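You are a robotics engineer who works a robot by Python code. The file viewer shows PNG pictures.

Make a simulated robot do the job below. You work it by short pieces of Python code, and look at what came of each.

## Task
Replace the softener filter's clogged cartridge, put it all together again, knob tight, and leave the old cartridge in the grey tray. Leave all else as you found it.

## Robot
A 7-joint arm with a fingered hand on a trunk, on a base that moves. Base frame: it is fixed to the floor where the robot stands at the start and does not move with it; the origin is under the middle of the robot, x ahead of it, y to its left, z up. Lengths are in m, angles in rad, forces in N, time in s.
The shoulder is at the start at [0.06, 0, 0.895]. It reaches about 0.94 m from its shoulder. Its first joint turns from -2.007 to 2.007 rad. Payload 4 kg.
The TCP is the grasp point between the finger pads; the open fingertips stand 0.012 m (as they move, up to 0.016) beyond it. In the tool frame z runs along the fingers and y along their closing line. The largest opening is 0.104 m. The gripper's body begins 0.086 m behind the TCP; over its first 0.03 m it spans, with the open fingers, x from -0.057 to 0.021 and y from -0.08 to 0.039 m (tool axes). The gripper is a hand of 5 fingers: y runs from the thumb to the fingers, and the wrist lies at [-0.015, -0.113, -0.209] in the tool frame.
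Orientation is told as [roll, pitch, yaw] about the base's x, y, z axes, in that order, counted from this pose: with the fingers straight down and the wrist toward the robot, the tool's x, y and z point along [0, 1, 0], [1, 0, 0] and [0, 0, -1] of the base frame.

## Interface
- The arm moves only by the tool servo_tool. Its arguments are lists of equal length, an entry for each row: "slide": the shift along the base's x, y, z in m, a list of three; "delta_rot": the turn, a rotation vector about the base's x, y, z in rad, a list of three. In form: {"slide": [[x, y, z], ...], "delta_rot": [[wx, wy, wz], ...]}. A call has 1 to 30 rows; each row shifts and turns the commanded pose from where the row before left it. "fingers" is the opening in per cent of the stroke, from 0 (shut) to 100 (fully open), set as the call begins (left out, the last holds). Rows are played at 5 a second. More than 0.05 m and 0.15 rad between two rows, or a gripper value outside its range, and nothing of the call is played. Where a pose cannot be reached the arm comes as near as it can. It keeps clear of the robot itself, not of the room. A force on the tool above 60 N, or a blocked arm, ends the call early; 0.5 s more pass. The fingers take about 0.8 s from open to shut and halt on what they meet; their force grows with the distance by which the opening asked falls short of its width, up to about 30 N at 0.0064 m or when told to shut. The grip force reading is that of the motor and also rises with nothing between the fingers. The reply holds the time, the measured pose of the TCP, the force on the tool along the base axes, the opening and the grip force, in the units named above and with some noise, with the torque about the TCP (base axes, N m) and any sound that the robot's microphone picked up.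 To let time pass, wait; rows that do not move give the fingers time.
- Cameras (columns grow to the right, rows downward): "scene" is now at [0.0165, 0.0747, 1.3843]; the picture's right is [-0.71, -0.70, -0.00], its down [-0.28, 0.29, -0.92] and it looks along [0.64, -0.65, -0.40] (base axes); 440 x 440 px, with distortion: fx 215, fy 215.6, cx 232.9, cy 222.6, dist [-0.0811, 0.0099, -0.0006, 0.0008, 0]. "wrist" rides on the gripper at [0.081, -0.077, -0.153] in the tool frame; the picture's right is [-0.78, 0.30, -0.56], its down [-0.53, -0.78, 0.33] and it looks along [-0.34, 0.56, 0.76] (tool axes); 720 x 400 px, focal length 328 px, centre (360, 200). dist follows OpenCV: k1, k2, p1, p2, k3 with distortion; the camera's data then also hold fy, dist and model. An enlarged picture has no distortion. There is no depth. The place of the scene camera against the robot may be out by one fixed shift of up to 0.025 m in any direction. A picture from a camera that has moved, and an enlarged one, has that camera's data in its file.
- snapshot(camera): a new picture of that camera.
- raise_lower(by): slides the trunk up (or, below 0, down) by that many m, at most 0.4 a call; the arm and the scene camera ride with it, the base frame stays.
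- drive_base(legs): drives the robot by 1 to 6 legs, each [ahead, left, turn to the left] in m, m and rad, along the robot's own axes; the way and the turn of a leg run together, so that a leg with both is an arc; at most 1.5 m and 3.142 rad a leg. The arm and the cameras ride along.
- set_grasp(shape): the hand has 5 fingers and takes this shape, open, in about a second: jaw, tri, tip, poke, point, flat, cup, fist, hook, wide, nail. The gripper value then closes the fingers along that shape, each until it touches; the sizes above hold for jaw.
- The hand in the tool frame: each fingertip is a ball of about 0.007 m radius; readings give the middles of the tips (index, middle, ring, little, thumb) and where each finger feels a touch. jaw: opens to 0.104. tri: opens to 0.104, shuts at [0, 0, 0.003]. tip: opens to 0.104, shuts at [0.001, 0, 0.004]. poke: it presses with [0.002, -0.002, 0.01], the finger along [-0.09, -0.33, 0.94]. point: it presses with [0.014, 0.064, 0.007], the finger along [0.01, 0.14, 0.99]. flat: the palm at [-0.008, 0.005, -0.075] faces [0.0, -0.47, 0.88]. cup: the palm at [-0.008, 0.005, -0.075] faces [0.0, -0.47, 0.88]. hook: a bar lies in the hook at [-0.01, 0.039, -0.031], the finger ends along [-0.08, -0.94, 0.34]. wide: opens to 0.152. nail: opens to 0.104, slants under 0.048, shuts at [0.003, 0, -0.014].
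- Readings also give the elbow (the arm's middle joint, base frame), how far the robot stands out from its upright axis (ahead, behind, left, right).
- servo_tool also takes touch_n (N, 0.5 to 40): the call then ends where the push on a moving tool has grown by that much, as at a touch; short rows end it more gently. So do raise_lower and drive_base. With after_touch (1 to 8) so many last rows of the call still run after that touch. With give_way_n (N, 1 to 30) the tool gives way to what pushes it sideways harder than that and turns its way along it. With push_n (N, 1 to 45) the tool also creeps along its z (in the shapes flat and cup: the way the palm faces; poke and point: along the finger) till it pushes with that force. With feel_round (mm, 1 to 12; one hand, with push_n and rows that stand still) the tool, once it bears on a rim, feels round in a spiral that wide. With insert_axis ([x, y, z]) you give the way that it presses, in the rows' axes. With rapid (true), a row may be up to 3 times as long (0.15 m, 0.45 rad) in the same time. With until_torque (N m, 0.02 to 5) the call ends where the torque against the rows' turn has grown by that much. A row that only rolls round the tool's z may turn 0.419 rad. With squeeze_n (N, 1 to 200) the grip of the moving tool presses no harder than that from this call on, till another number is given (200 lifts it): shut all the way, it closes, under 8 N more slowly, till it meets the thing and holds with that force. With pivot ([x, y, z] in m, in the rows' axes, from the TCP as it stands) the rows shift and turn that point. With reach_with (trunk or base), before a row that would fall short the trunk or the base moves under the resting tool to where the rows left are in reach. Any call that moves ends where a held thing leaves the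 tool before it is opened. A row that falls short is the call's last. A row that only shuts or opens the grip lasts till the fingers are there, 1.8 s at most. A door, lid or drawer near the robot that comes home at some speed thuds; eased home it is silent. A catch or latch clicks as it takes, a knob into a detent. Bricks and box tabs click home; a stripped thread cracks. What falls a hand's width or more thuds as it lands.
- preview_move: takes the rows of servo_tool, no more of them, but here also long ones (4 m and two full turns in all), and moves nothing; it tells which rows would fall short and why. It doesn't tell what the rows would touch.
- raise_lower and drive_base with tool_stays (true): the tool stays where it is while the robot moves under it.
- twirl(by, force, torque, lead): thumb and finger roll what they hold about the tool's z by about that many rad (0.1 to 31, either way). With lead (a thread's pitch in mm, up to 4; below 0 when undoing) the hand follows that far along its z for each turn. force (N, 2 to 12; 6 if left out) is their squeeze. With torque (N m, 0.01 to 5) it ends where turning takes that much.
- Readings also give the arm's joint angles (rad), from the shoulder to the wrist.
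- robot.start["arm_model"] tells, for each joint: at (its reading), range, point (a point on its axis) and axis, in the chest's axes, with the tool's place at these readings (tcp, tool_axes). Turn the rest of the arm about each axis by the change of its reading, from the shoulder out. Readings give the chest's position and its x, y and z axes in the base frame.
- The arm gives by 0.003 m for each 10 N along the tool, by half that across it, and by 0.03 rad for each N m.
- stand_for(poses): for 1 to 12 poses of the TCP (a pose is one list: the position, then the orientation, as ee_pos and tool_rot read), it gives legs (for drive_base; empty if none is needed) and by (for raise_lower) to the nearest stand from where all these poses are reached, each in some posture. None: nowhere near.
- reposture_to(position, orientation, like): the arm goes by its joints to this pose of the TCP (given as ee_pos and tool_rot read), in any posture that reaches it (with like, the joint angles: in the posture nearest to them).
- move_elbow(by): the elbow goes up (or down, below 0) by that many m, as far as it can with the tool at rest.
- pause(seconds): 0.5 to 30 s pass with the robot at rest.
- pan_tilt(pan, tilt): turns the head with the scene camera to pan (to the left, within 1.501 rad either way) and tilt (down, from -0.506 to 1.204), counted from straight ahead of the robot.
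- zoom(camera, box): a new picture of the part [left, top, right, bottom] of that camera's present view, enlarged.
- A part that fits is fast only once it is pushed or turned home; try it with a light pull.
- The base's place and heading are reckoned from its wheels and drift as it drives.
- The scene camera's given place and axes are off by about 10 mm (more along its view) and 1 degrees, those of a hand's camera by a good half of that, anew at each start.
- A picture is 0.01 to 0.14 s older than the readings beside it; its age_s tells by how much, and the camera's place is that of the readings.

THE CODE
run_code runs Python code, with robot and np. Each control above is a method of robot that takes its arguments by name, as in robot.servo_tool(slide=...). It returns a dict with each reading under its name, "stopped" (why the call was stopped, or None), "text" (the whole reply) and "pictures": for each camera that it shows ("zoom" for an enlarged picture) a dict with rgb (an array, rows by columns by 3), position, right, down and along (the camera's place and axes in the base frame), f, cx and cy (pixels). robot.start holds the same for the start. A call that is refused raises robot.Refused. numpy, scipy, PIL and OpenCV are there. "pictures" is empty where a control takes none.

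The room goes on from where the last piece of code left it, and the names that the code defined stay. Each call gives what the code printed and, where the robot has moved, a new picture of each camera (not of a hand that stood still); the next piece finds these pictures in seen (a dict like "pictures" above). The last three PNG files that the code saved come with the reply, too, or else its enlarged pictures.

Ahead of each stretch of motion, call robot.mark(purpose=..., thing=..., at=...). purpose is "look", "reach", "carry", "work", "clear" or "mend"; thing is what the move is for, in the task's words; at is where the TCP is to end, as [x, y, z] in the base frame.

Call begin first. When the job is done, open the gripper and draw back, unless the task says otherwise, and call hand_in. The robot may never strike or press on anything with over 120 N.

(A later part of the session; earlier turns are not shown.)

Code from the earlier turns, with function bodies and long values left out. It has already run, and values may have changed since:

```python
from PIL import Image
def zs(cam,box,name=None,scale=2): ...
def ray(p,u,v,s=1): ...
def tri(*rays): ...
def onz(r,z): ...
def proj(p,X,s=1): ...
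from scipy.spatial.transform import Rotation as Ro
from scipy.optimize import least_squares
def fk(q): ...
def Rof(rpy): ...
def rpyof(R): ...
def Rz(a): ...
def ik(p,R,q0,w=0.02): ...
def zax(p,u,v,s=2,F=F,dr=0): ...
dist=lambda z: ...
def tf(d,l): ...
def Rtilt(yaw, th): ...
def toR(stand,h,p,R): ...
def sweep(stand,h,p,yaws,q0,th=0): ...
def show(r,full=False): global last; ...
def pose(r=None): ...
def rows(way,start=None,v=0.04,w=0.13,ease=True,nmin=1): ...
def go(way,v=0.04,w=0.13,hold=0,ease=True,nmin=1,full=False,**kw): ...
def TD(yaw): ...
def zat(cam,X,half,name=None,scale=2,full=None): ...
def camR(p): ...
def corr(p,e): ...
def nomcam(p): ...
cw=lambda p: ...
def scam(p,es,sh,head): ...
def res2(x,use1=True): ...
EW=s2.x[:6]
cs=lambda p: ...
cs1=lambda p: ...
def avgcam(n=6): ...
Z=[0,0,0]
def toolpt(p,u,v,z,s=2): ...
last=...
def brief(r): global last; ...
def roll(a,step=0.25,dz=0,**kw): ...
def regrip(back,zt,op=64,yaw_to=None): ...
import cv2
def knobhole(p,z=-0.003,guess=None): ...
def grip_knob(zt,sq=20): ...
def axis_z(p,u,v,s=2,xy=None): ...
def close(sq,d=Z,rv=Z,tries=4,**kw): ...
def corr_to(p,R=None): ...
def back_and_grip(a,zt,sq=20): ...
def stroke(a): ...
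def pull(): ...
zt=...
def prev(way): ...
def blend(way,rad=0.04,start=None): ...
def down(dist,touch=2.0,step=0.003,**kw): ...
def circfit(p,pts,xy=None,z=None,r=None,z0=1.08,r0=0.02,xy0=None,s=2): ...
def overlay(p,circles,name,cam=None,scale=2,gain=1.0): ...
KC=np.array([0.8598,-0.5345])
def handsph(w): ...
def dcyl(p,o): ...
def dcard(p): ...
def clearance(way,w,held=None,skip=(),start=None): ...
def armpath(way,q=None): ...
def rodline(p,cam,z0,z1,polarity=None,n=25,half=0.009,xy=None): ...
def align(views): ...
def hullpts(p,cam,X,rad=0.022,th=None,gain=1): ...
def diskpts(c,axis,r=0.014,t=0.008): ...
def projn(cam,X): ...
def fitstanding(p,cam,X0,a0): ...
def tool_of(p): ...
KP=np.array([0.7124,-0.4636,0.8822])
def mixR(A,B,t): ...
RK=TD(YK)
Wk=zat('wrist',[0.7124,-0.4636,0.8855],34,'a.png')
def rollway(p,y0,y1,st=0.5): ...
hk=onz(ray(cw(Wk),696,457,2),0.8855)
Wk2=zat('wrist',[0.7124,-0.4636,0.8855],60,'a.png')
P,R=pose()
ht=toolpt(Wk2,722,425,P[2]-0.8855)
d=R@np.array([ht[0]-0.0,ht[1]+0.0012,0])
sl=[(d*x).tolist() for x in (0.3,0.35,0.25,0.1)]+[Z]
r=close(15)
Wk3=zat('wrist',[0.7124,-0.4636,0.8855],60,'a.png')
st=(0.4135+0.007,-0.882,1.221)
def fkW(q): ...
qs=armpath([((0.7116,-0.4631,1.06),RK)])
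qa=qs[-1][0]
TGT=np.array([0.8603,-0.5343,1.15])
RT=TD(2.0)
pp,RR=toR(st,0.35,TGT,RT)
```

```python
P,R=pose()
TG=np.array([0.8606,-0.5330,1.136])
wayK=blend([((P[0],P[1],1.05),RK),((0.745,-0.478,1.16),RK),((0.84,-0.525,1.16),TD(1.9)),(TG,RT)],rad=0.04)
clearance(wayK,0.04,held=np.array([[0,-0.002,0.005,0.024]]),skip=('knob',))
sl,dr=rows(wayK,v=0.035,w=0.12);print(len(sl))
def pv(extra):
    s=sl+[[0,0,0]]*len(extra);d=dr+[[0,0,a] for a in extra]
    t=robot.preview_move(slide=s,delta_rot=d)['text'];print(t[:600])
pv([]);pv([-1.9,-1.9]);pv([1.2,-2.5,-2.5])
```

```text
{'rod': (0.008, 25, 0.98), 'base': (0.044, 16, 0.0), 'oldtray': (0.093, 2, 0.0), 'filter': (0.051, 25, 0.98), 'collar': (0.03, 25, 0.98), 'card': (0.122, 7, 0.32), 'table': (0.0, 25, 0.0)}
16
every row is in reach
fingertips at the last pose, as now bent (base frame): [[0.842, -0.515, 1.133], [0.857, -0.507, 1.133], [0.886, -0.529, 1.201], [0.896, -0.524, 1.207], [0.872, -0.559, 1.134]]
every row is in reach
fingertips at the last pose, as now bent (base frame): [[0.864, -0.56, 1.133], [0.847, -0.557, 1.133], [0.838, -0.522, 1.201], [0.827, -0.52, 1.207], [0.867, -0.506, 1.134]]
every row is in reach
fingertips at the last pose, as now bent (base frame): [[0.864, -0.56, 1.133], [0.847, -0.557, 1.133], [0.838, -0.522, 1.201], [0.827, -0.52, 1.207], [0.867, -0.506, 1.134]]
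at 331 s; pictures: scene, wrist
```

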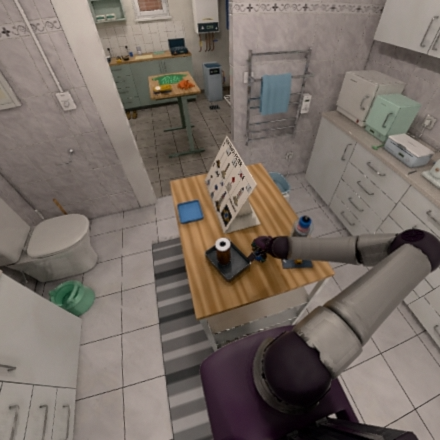

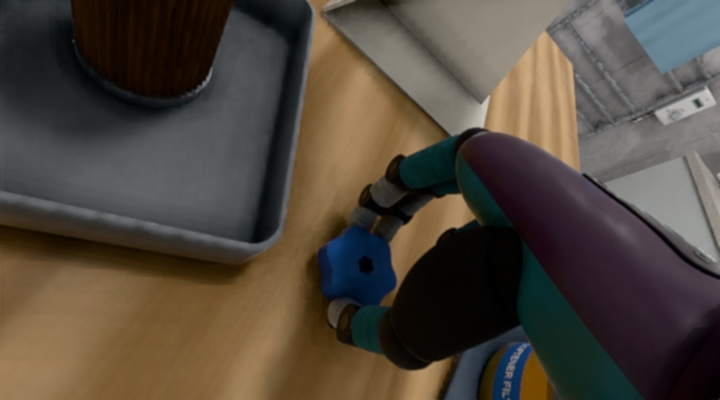

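```python
robot.mark(purpose="carry",thing="knob",at=[0.8606,-0.533,1.115])
r=go(wayK,v=0.03,w=0.11,hold=3)
print(r['joint angles'],r['elbow'],r['touch'])
Wk4=zat('wrist',[0.860,-0.534,1.115],60,'a.png');Sk4=zs('scene',[268,185,342,259],'b.png')
```

```text
{'clock': 335.8, 'ee_pos': [0.8596, -0.5335, 1.1367], 'tool_rot': [0.005, 0.002, 2.0], 'wrist_force': [0.8, 0.3, -0.2], 'torque': [-0.02, 0.02, 0.02], 'opening': 0.0369, 'grip_force': 15.1} STOP: None
    mean force : [0.11, 0.2, -0.77]
    touch : [[0.0076, 0.0195, 0.0037], [-0.0077, 0.0213, 0.0041], None, None, [0.0004, -0.0228, 0.003]]
    joints allow a turn about the tool's z of : [4.538, -1.92]
[0.995, 0.672, 0.243, 1.435, 0.552, 1.122, -1.847] [0.6483, -0.7768, 1.5169] [[0.0076, 0.0195, 0.0037], [-0.0077, 0.0213, 0.0041], None, None, [0.0004, -0.0228, 0.003]]
at 336 s; pictures: scene, wrist, a.png, b.png
```

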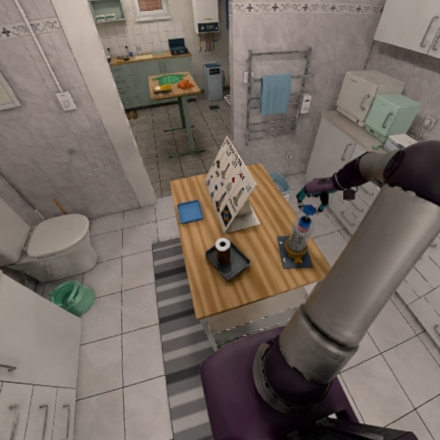

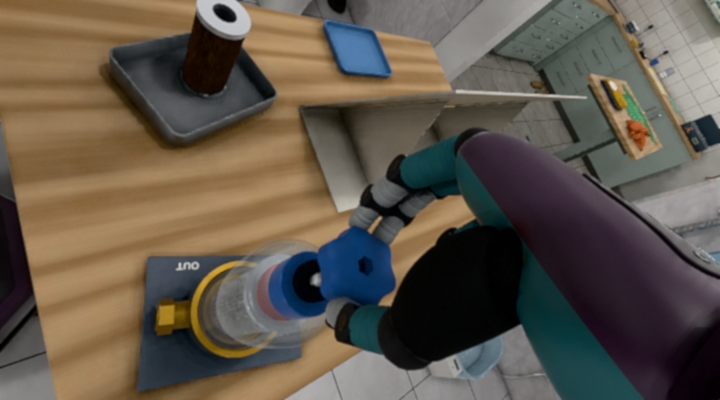

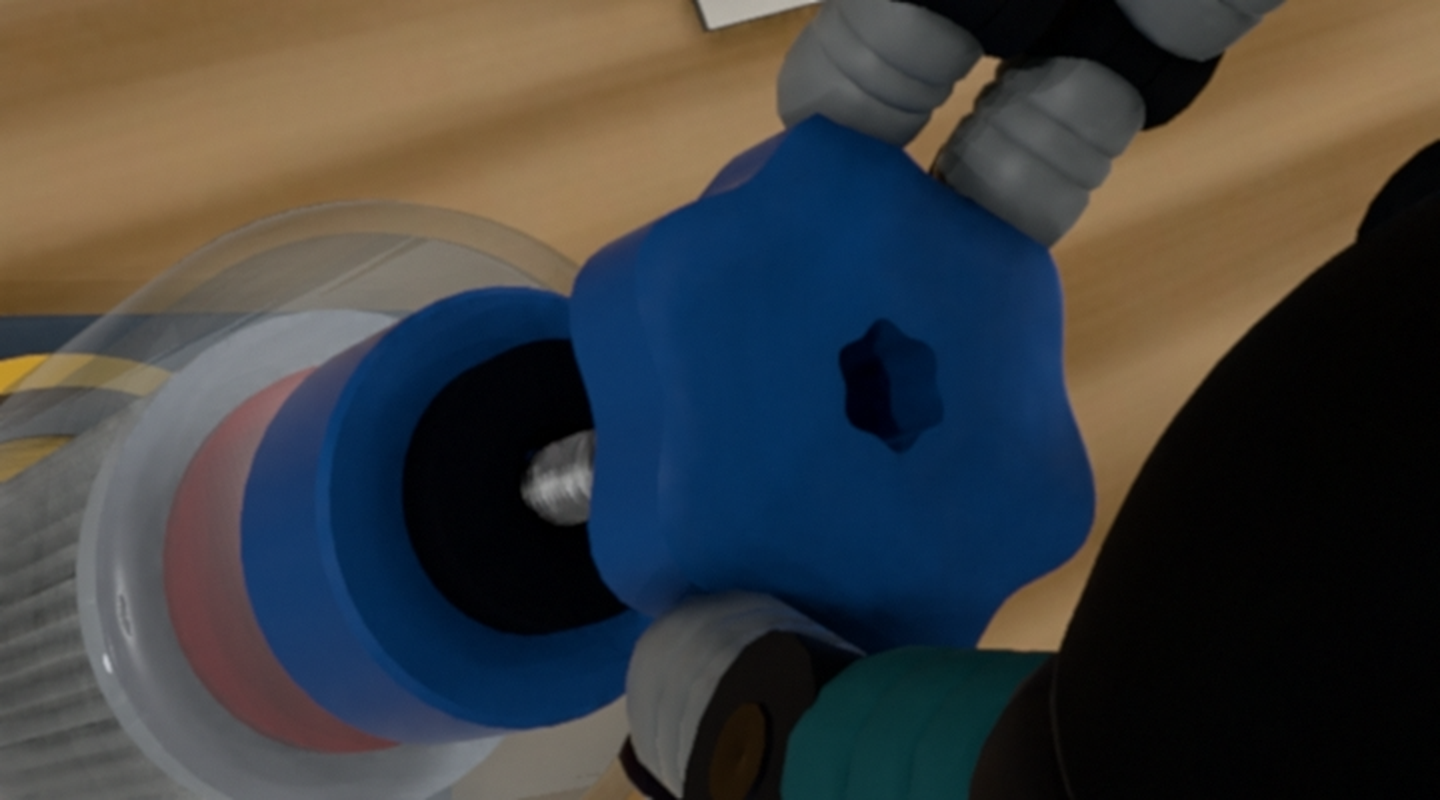

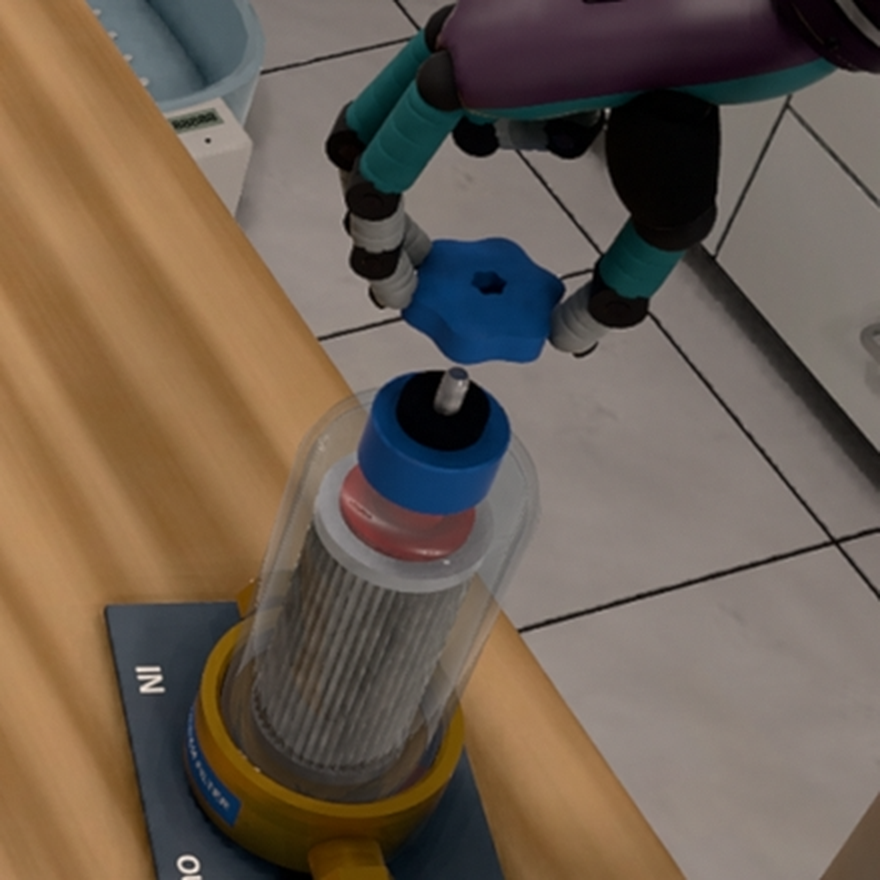

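```python
W=cw(Wk4);S=cs(Sk4);P,R=pose();zh=P[2]+0.0036
hW=onz(ray(W,891,385,2),zh);hS=onz(ray(S,489,283,2),zh)
rW=axis_z(W,590,476,2,KC);rS=onz(ray(S,458,373,2),1.099)
print(hW,rW,hS,rS,tri(ray(W,891,385,2),ray(S,489,283,2)))
def lat(cam):
    v=KC-cam['position'][:2];v/=np.linalg.norm(v);return np.array([-v[1],v[0]])
nW,nS=lat(W),lat(S)
e=np.linalg.solve([nW,nS],[(hW-rW)[:2]@nW,(hS-rS)[:2]@nS]);print(nW,nS,'offset',e)
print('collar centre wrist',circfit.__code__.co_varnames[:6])
overlay(Wk4,[((KC[0],KC[1],1.0765),0.0225),((KC[0],KC[1],1.0845),0.014),((KC[0],KC[1],1.0845),0.004),((KC[0],KC[1],zh),0.005),((KC[0],KC[1],zh),0.0225)],'a.png',cam=W,gain=1.5)
```

```text
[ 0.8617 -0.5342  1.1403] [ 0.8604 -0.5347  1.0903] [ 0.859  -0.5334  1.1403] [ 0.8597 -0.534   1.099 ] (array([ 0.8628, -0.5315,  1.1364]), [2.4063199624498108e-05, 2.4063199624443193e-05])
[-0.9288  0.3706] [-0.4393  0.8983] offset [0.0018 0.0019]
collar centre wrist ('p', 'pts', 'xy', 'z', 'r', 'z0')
at 336 s; pictures: a.png
```

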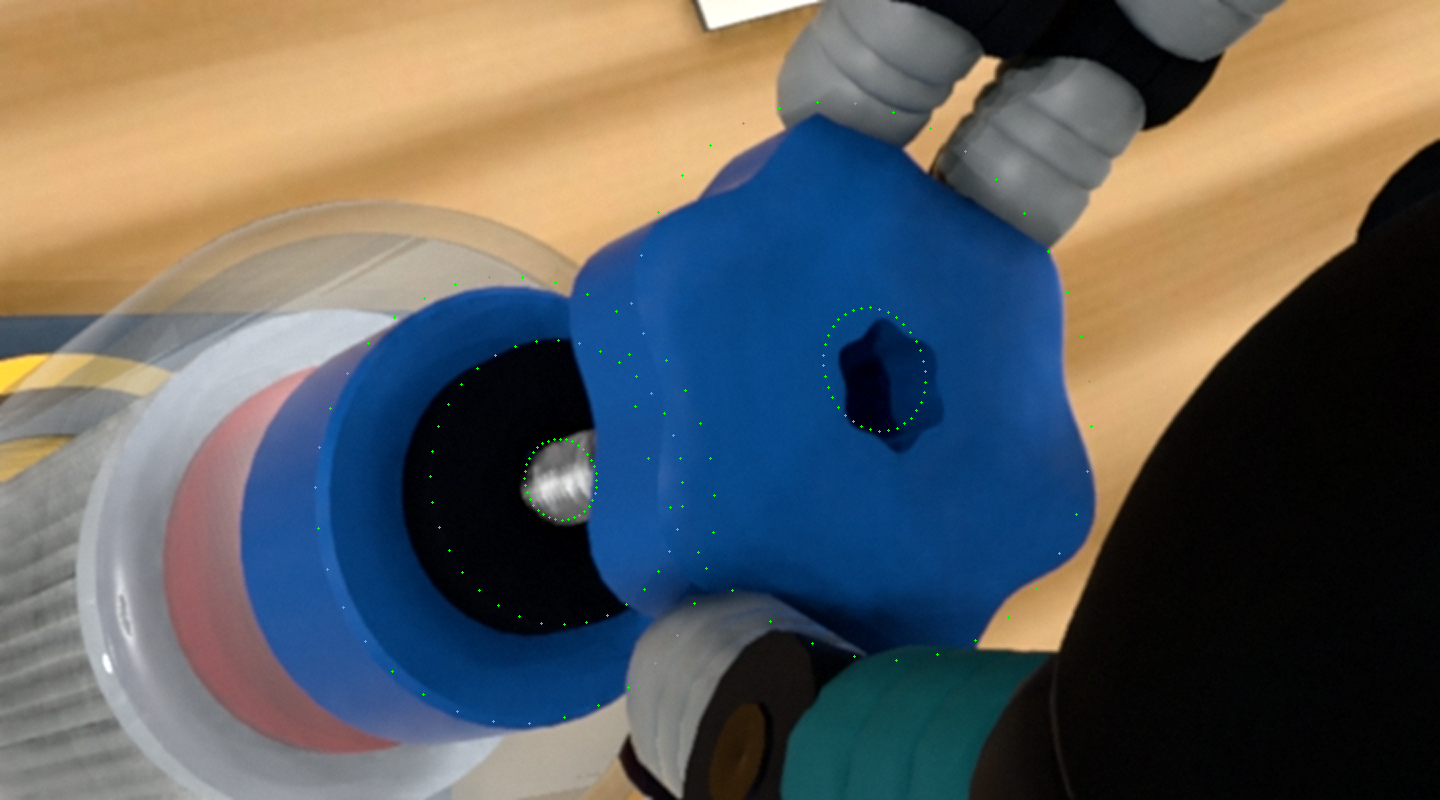

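```python
sl=[[-0.0006,-0.0007,-0.004],[-0.0005,-0.0005,-0.004],[0,0,-0.004]]+[[0,0,-0.002]]*8
dr=[(-Ro.from_matrix(R@RT.T).as_rotvec()).tolist()]+[Z]*10
r=brief(robot.servo_tool(slide=sl,delta_rot=dr,touch_n=2.0))
Wk5=zat('wrist',[0.860,-0.534,1.105],60,'a.png');Sk5=zs('scene',[284,196,326,238],'b.png')
```

```text
337.6 [0.859, -0.5358, 1.1217] [-0.002, -0.002, 2.001] F [-0.5, -0.8, 1.1] None T [0.01, -0.05, -0.01] op 0.0365 15.8 stopped in row 6: the force on the tool changed by as much as was asked; the commanded pose now lies on the row's line, as far along as the tool got {'stopped in row 6': "the force on the tool changed by as much as was asked; the commanded pose now lies on the row's line, as far along as the tool got"}
at 338 s; pictures: scene, wrist, a.png, b.png
```

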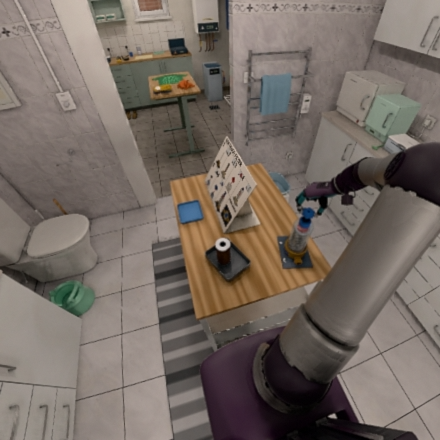

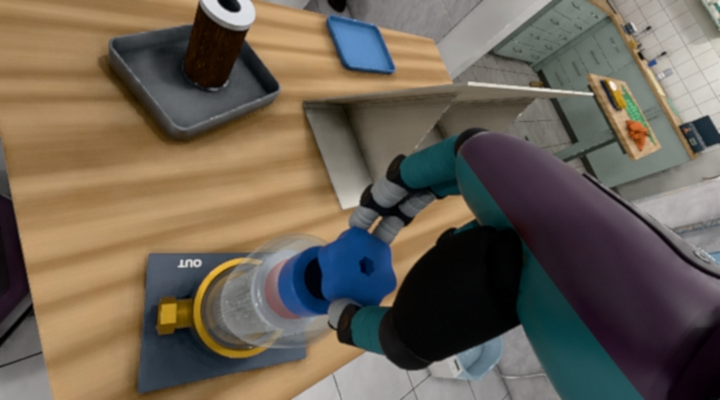

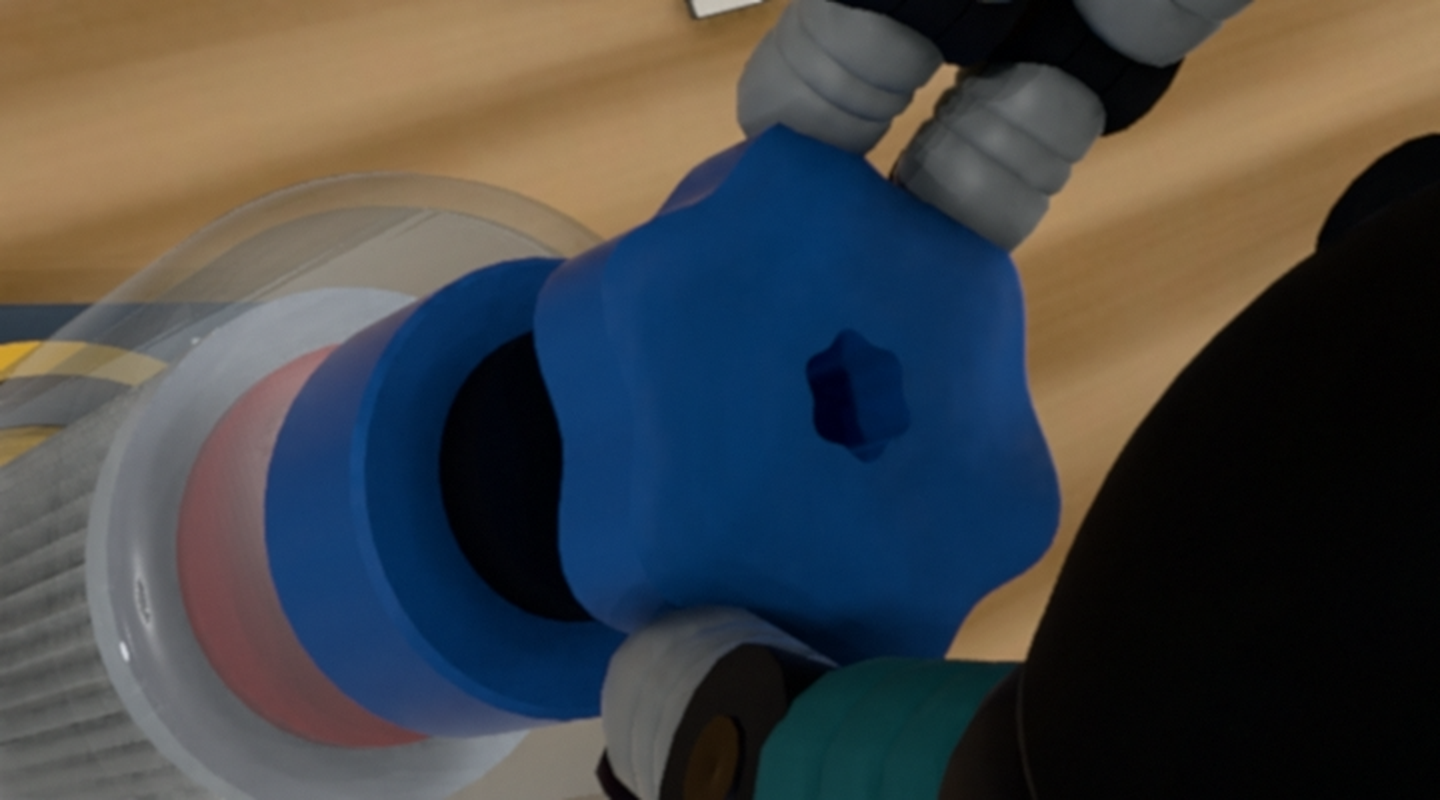

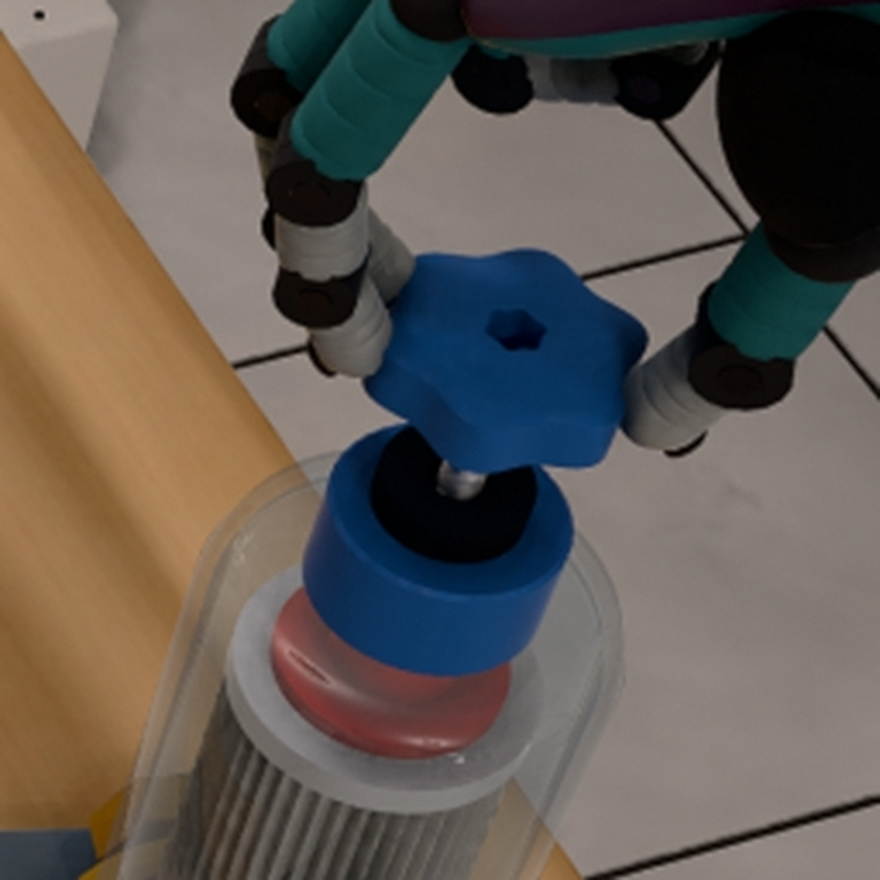

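```python
W=cw(Wk5);S=cs(Sk5);P,R=pose();zh=P[2]+0.0036
hW=onz(ray(W,858,395,2),zh);hS=onz(ray(S,516,330,2),zh)
print(hW,hS,tri(ray(W,858,395,2),ray(S,516,330,2)))
print('hole in tool',toolpt(Wk5,858,395,-0.0036),toolpt(Wk4,891,385,-0.0036),toolpt(Wk3,734,435,-0.0036))
overlay(Wk5,[((KC[0],KC[1],1.0765),0.0225),((KC[0],KC[1],1.0565),0.0225),((KC[0],KC[1],zh),0.005)],'a.png',cam=W,gain=1.6)
overlay(Sk5,[((KC[0],KC[1],1.0765),0.0225),((KC[0],KC[1],1.0845),0.004),((KC[0],KC[1],zh),0.005)],'b.png',cam=S,gain=1.6,scale=3)
```

```text
[ 0.8616 -0.5354  1.1253] [ 0.8588 -0.5344  1.1253] (array([ 0.8628, -0.5324,  1.1211]), [3.500717434443357e-05, 3.500717434442141e-05])
hole in tool [-0.001  -0.0022 -0.0036] [-0.0003 -0.0022 -0.0036] [-0.0004 -0.0018 -0.0036]
at 338 s; pictures: a.png, b.png
```

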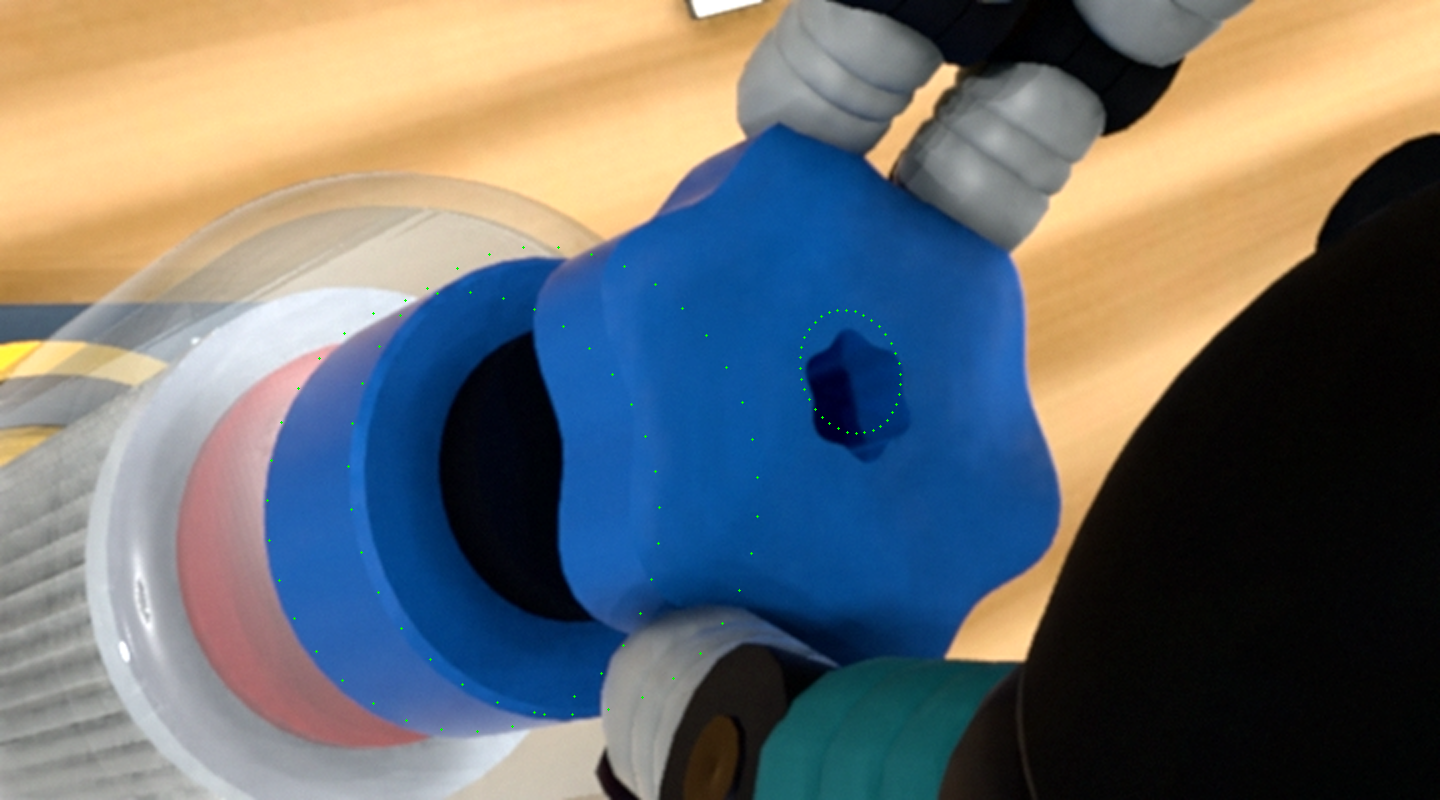

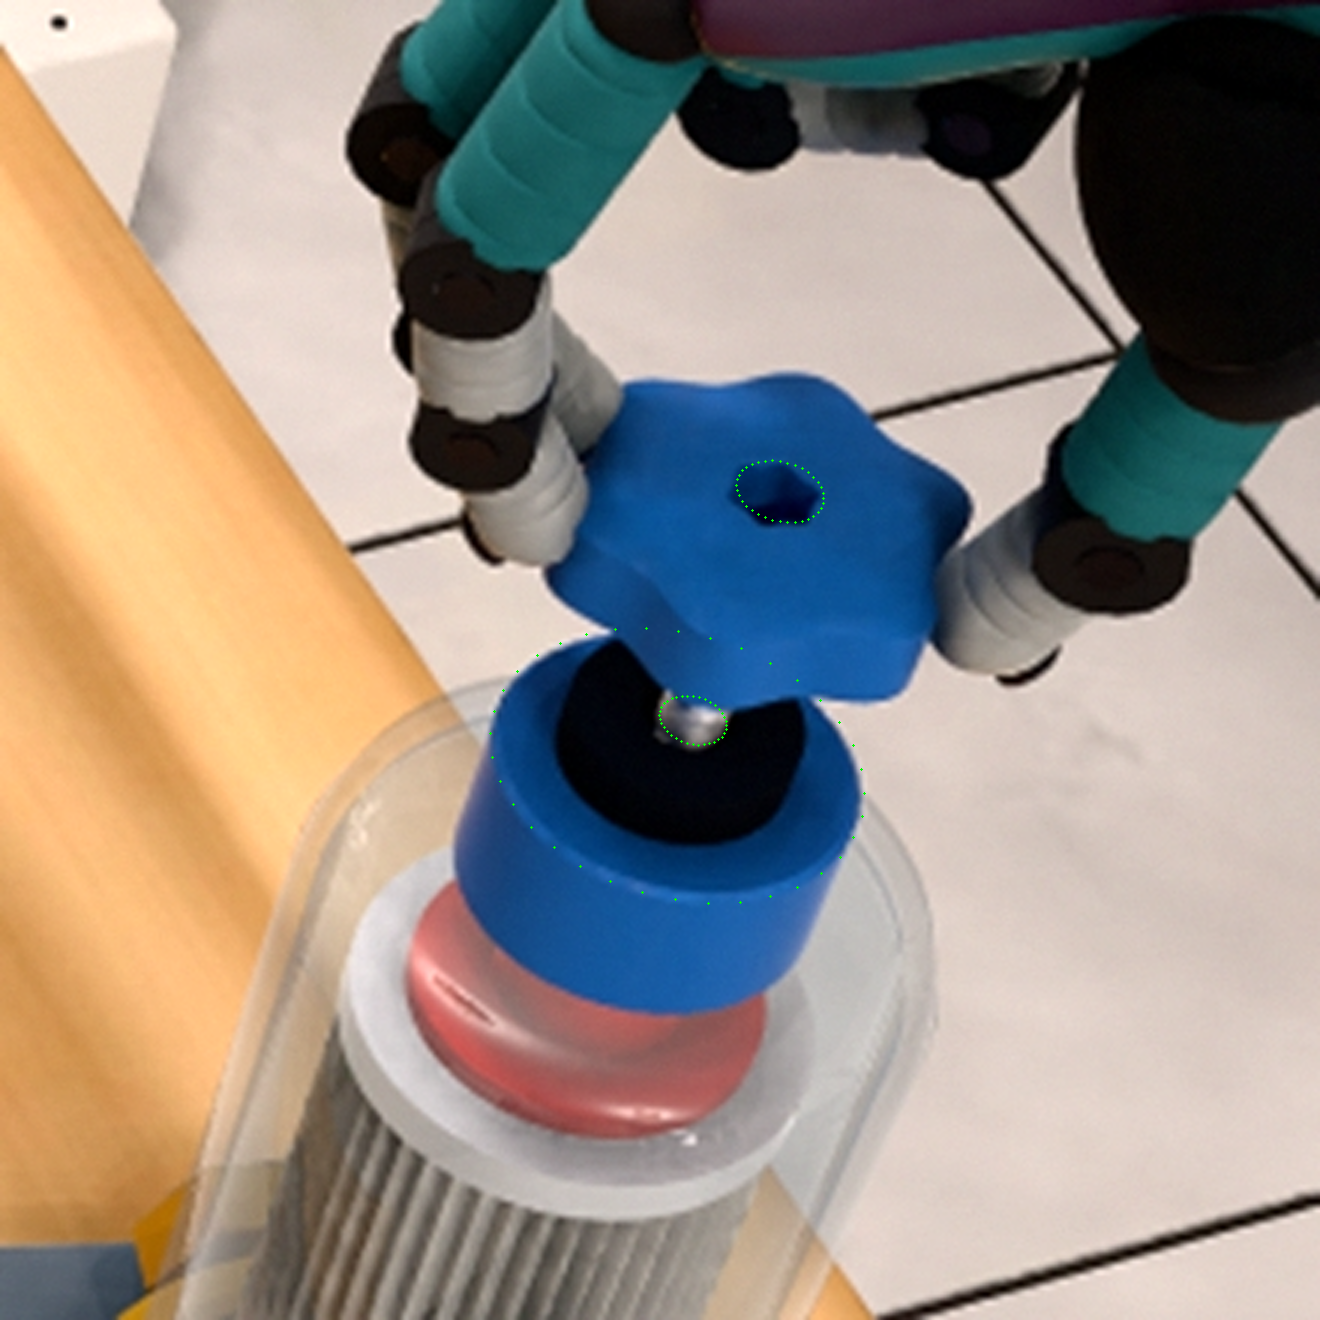

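```python
def bluemask(p):
    im=cv2.resize(p['rgb'],None,fx=2,fy=2,interpolation=cv2.INTER_CUBIC).astype(float)
    im=cv2.GaussianBlur(im,(0,0),1.0)
    return im,(im[...,2]-im[...,0])
def contour(p,seed,thr=12):
    im,b=bluemask(p)
    m=(b>thr).astype(np.uint8);n,l=cv2.connectedComponents(m);m=(l==l[seed[1],seed[0]]).astype(np.uint8)
    c=max(cv2.findContours(m,cv2.RETR_EXTERNAL,cv2.CHAIN_APPROX_NONE)[0],key=len)[:,0,:].astype(float)
    return c
def sel(c,boxes): 
    return np.array([q for q in c[::4] if any(b[0]<=q[0]<=b[2] and b[1]<=q[1]<=b[3] for b in boxes)])
CT={}
CT['k']=(Wk,sel(contour(Wk,(550,400),0),[(300,100,1000,790)]),(696,457))
CT['k2']=(Wk2,sel(contour(Wk2,(600,400),0),[(400,150,950,690)]),(722,425))
CT['k3']=(Wk3,sel(contour(Wk3,(600,400),0),[(380,190,620,660),(820,300,960,690)]),(734,435))
CT['k4']=(Wk4,sel(contour(Wk4,(750,400),0),[(600,140,780,240),(1000,260,1120,630)]),(891,385))
CT['k5']=(Wk5,sel(contour(Wk5,(750,400),0),[(610,145,750,245),(970,270,1100,635)]),(858,395))
# edge against the black washer
CT['k4']=(Wk4,np.r_[CT['k4'][1],sel(contour(Wk4,(750,400),35),[(565,350,620,420),(580,535,625,595)])],CT['k4'][2])
def washer_edge(p,v0,v1,u0,u1):
    im,b=bluemask(p);out=[]
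    for v in range(v0,v1,4):
        row=im[v,u0:u1,2];g=np.gradient(row);i=np.argmax(g);out.append((u0+i,v))
    return np.array(out,float)
CT['k4']=(Wk4,np.r_[sel(contour(Wk4,(750,400),0),[(600,140,780,240),(1000,260,1120,630)]),washer_edge(Wk4,350,420,560,610),washer_edge(Wk4,535,595,575,630)],(891,385))
CT['k5']=(Wk5,np.r_[CT['k5'][1],washer_edge(Wk5,345,605,520,595)],(858,395))
def toolrays(p,pts):
    c=corr(nomcam(p),EW);return c['position'],np.array([ray(c,u,v,2)[1] for u,v in pts])
def sil(x,o,D,sh):
    r0,a,a2,t=sh;c=x[:3];Rk=Ro.from_rotvec([x[3],x[4],0]).as_matrix()
    oo=Rk.T@(o-c);DD=D@Rk
    zs_=np.linspace(0,t,13)[None,:]
    lam=(zs_-oo[2])/DD[:,2:3];X=oo[0]+lam*DD[:,0:1];Y=oo[1]+lam*DD[:,1:2]
    th=np.arctan2(Y,X)-x[5]
    return (np.hypot(X,Y)-(r0+a*np.cos(6*th)+a2*np.cos(12*th))).min(1)
def holeres(x,o,d):
    Rk=Ro.from_rotvec([x[3],x[4],0]).as_matrix();oo=Rk.T@(o-x[:3]);dd=Rk.T@d;return (oo+dd*(-oo[2]/dd[2]))[:2]
DAT={k:(toolrays(p,c),toolrays(p,[h])[1][0]) for k,(p,c,h) in CT.items()}
# shape from the three level views; heights tied by the TCP readings
zt={'k':1.022,'k2':0.911,'k3':0.8819}
def f(y):
    sh=y[:4];ztop=y[4];out=[]
    for i,k in enumerate(('k','k2','k3')):
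        x=np.r_[y[5+3*i:7+3*i],zt[k]-ztop,y[14],y[15],y[7+3*i]];(o,D),dh=DAT[k]
        out+=list(sil(x,o,D,sh))+list(2*holeres(x,o,dh))
    return np.array(out)*1000
best=None
for ph in np.arange(0,1.05,0.26):
    s=least_squares(f,[0.021,0.0018,0,0.011,0.8855,0,0,ph,0,0,ph,0,0,ph,0,0],x_scale=[.001]*7+[.05,.001,.001,.05,.001,.001,.05,.05,.05],loss='soft_l1',f_scale=0.15)
    if best is None or s.cost<best.cost: best=s
print(np.round(best.x,4).tolist(),np.sqrt(np.mean(best.fun**2)))
SHK=best.x[:4]
for k in DAT:
    (o,D),dh=DAT[k]
    x0=np.r_[0,0,zt.get(k,0.8819)-best.x[4],0,0,best.x[13]]
    s=least_squares(lambda x:np.r_[sil(x,o,D,SHK),2*holeres(x,o,dh)]*1000,x0,x_scale=[.001]*3+[.05]*3,loss='soft_l1',f_scale=0.15)
    print(k,np.round(s.x,4).tolist(),round(float(np.sqrt(np.mean(s.fun**2))),3));DAT[k]=(DAT[k][0],DAT[k][1]);globals()['X'+k]=s.x
```

```text
Traceback (most recent call last):
  File "code116", line 19, in <module>
    CT['k4']=(Wk4,np.r_[CT['k4'][1],sel(contour(Wk4,(750,400),35),[(565,350,620,420),(580,535,625,595)])],CT['k4'][2])
                  ~~~~~^^^^^^^^^^^^^^^^^^^^^^^^^^^^^^^^^^^^^^^^^^^^^^^^^^^^^^^^^^^^^^^^^^^^^^^^^^^^^^^^^^
ValueError: all the input arrays must have same number of dimensions, but the array at index 0 has 2 dimension(s) and the array at index 1 has 1 dimension(s)
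at 338 s; pictures: none, as the robot has not moved
```

```python
def washer_edge(p,v0,v1,u0,u1):
    im,b=bluemask(p);out=[]
    for v in range(v0,v1,4):
        row=im[v,u0:u1,2];g=np.gradient(row);i=np.argmax(g);out.append((u0+i,v))
    return np.array(out,float)
CT['k4']=(Wk4,np.r_[sel(contour(Wk4,(750,400),0),[(600,140,780,240),(1000,260,1120,630)]),washer_edge(Wk4,350,420,560,610),washer_edge(Wk4,535,595,575,630)],(891,385))
CT['k5']=(Wk5,np.r_[CT['k5'][1],washer_edge(Wk5,345,605,520,595)],(858,395))
def toolrays(p,pts):
    c=corr(nomcam(p),EW);return c['position'],np.array([ray(c,u,v,2)[1] for u,v in pts])
def sil(x,o,D,sh):
    r0,a,a2,t=sh;c=x[:3];Rk=Ro.from_rotvec([x[3],x[4],0]).as_matrix()
    oo=Rk.T@(o-c);DD=D@Rk
    zs_=np.linspace(0,t,13)[None,:]
    lam=(zs_-oo[2])/DD[:,2:3];X=oo[0]+lam*DD[:,0:1];Y=oo[1]+lam*DD[:,1:2]
    th=np.arctan2(Y,X)-x[5]
    return (np.hypot(X,Y)-(r0+a*np.cos(6*th)+a2*np.cos(12*th))).min(1)
def holeres(x,o,d):
    Rk=Ro.from_rotvec([x[3],x[4],0]).as_matrix();oo=Rk.T@(o-x[:3]);dd=Rk.T@d;return (oo+dd*(-oo[2]/dd[2]))[:2]
DAT={k:(toolrays(p,c),toolrays(p,[h])[1][0]) for k,(p,c,h) in CT.items()}
zt={'k':1.022,'k2':0.911,'k3':0.8819}
def f(y):
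    sh=y[:4];ztop=y[4];out=[]
    for i,k in enumerate(('k','k2','k3')):
        x=np.r_[y[5+3*i:7+3*i],zt[k]-ztop,y[14],y[15],y[7+3*i]];(o,D),dh=DAT[k]
        out+=list(sil(x,o,D,sh))+list(2*holeres(x,o,dh))
    return np.array(out)*1000
best=None
for ph in np.arange(0,1.05,0.26):
    s=least_squares(f,[0.021,0.0018,0,0.011,0.8855,0,0,ph,0,0,ph,0,0,ph,0,0],x_scale=[.001]*7+[.05,.001,.001,.05,.001,.001,.05,.05,.05],loss='soft_l1',f_scale=0.15)
    if best is None or s.cost<best.cost: best=s
print(np.round(best.x,4).tolist(),np.sqrt(np.mean(best.fun**2)))
SHK=best.x[:4];XK={}
for k in DAT:
    (o,D),dh=DAT[k]
    x0=np.r_[0,0,zt.get(k,0.8819)-best.x[4],0,0,best.x[13]]
    s=least_squares(lambda x:np.r_[sil(x,o,D,SHK),2*holeres(x,o,dh)]*1000,x0,x_scale=[.001]*3+[.05]*3,loss='soft_l1',f_scale=0.15)
    print(k,len(D),np.round(s.x,4).tolist(),round(float(np.sqrt(np.mean(s.fun**2))),3));XK[k]=s.x
im=cv2.resize(Wk5['rgb'],None,fx=2,fy=2)
for u,v in CT['k5'][1]: cv2.circle(im,(int(u),int(v)),1,(0,255,0),-1)
Image.fromarray(im).save('a.png')
```

```text
[0.0221, 0.0019, 0.0, 0.0125, 0.8804, 0.0003, 0.0003, -0.0001, -0.0023, 0.0006, 0.0043, -0.0023, -0.0001, -0.0174, 0.0384, -0.0148] 0.42881248038391334
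k 430 [0.0004, 0.0003, 0.1414, 0.0428, -0.019, 0.0008] 0.334
k2 322 [-0.0022, 0.0003, 0.03, 0.0224, 0.0195, -0.0095] 0.431
k3 246 [-0.0028, 0.0008, 0.0032, 0.0748, -0.0756, 0.0141] 0.485
k4 165 [-0.0016, -0.0009, 0.0004, 0.0153, 0.0134, 0.0117] 0.189
k5 189 [-0.0024, -0.0008, 0.0005, 0.016, 0.0286, -0.022] 0.181
at 338 s; pictures: a.png
```

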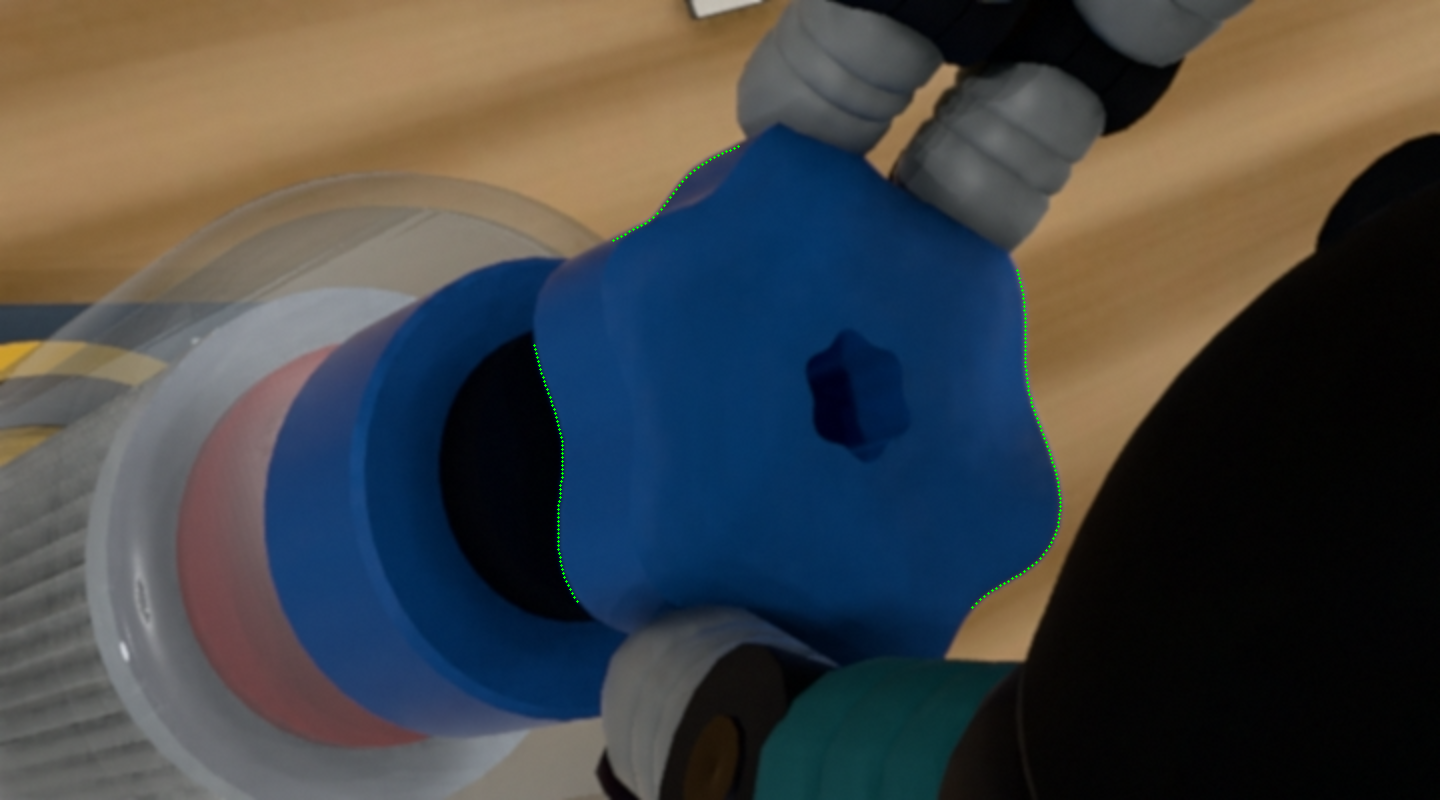

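```python
robot.mark(purpose="carry",thing="knob",at=[0.8572,-0.537,1.111])
sl=[[0,0,0.0012],[-0.0018,-0.0012,0],Z]+[[0,0,-0.002]]*8
r=brief(robot.servo_tool(slide=sl,delta_rot=[Z]*len(sl),touch_n=2.5))
Wk6=zat('wrist',[0.860,-0.534,1.10],60,'a.png');Sk6=zs('scene',[284,196,326,238],'b.png')
```

```text
340.3 [0.8578, -0.5357, 1.1126] [-0.002, -0.002, 2.001] F [-1.8, -2.2, -0.4] None T [0.03, -0.04, -0.01] op 0.0366 15.4 stopped in row 11: the force on the tool changed by as much as was asked; the commanded pose now lies on the row's line, as far along as the tool got {'stopped in row 11': "the force on the tool changed by as much as was asked; the commanded pose now lies on the row's line, as far along as the tool got"}
at 340 s; pictures: scene, wrist, a.png, b.png
```

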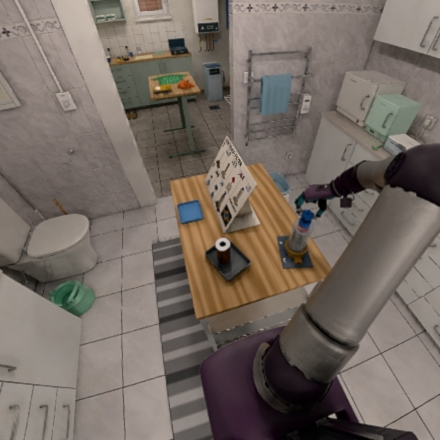

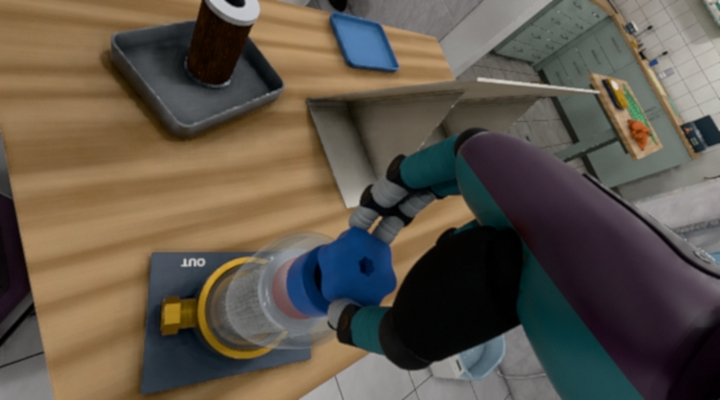

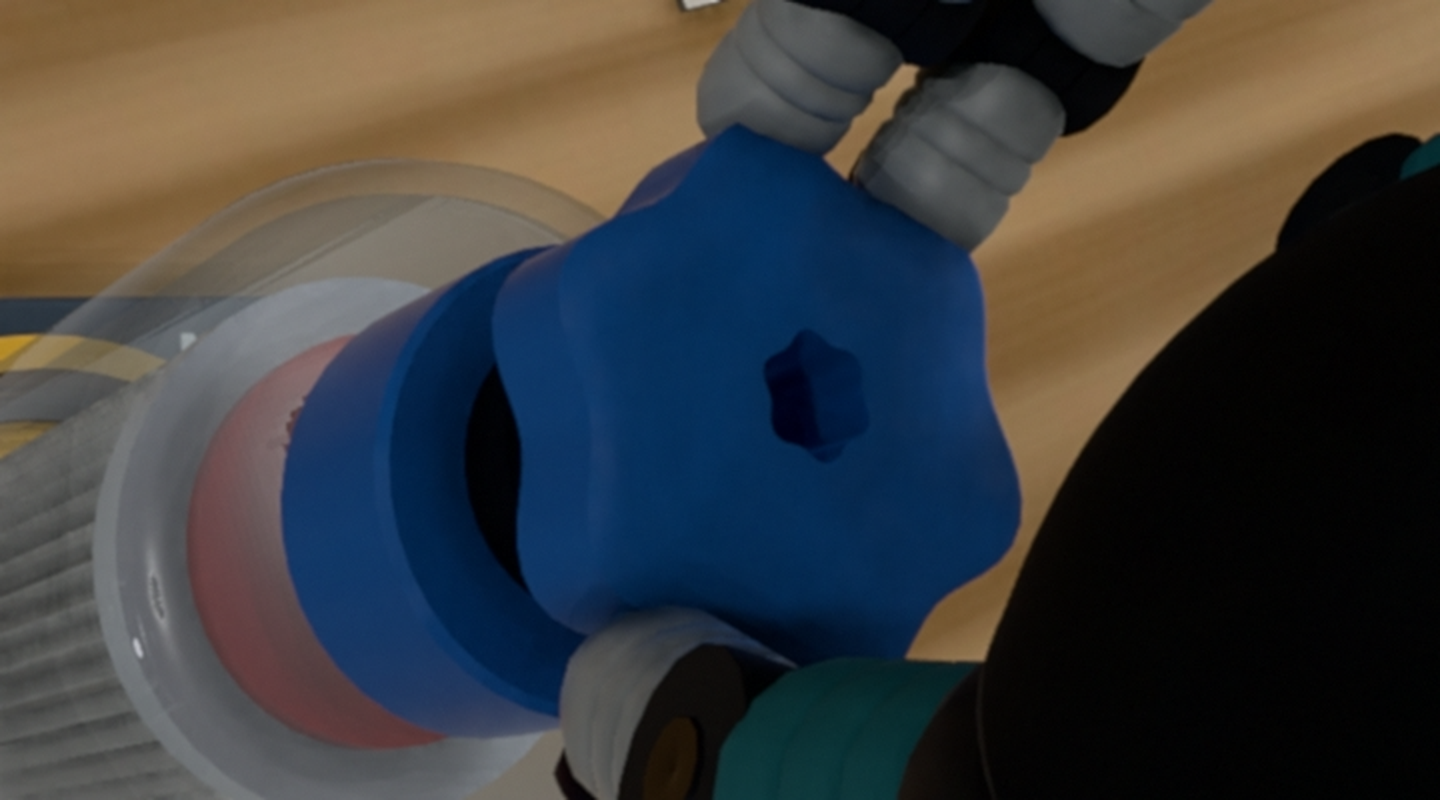

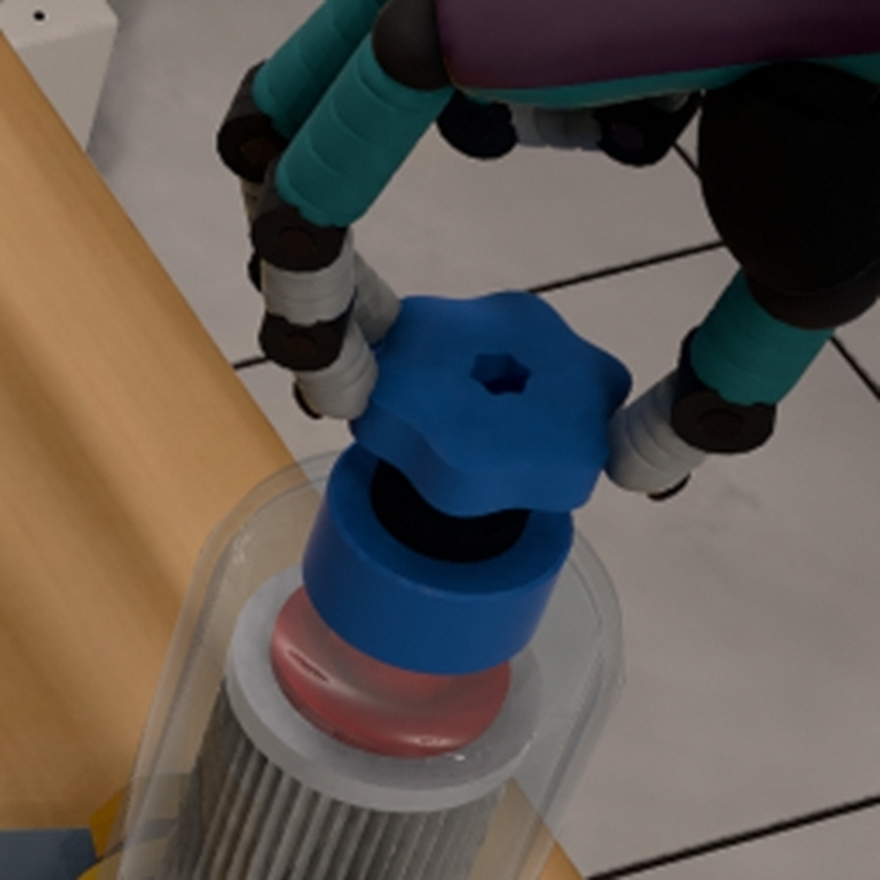

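```python
robot.mark(purpose="work",thing="knob",at=[0.858,-0.536,1.111])
def rollc(a,c,step=0.25,dz=0,d0=Z,**kw):
    n=int(np.ceil(abs(a)/step))+1
    w=np.ones(n);w[[0,-1]]=0.5;w/=w.sum()
    P,R=pose();v=R@np.array([c[0],c[1],0]);sl=[];dr=[]
    for i,x in enumerate(w):
        v2=Rz(a*x)@v;sl.append((v-v2+[0,0,dz*x]+np.array(d0)*(i==0)).tolist());dr.append([0,0,a*x]);v=v2
    return brief(robot.servo_tool(slide=sl,delta_rot=dr,**kw))
CK=(-0.0022,-0.0008)
r=brief(robot.servo_tool(slide=[[-0.0004,-0.0005,-0.0005],Z,Z],delta_rot=[Z]*3,push_n=2.5))
if np.hypot(*r['wrist_force'][:2])<4:
    r=rollc(-1.2,CK,step=0.2,give_way_n=2,push_n=2.5)
Wk7=zat('wrist',[0.860,-0.534,1.10],60,'a.png');Sk7=zs('scene',[284,196,326,238],'b.png')
```

```text
341.1 [0.8577, -0.5358, 1.1123] [-0.003, -0.004, 2.001] F [-0.4, -0.2, 4.1] [-0.22, -0.79, 2.52] T [-0.02, 0.01, 0.0] op 0.0366 14.9 None {}
343.1 [0.8578, -0.5326, 1.1126] [-0.004, -0.002, 0.799] F [-2.1, 1.9, 1.1] None T [0.0, 0.03, 0.06] op 0.0366 14.9 None {}
at 343 s; pictures: scene, wrist, a.png, b.png
```

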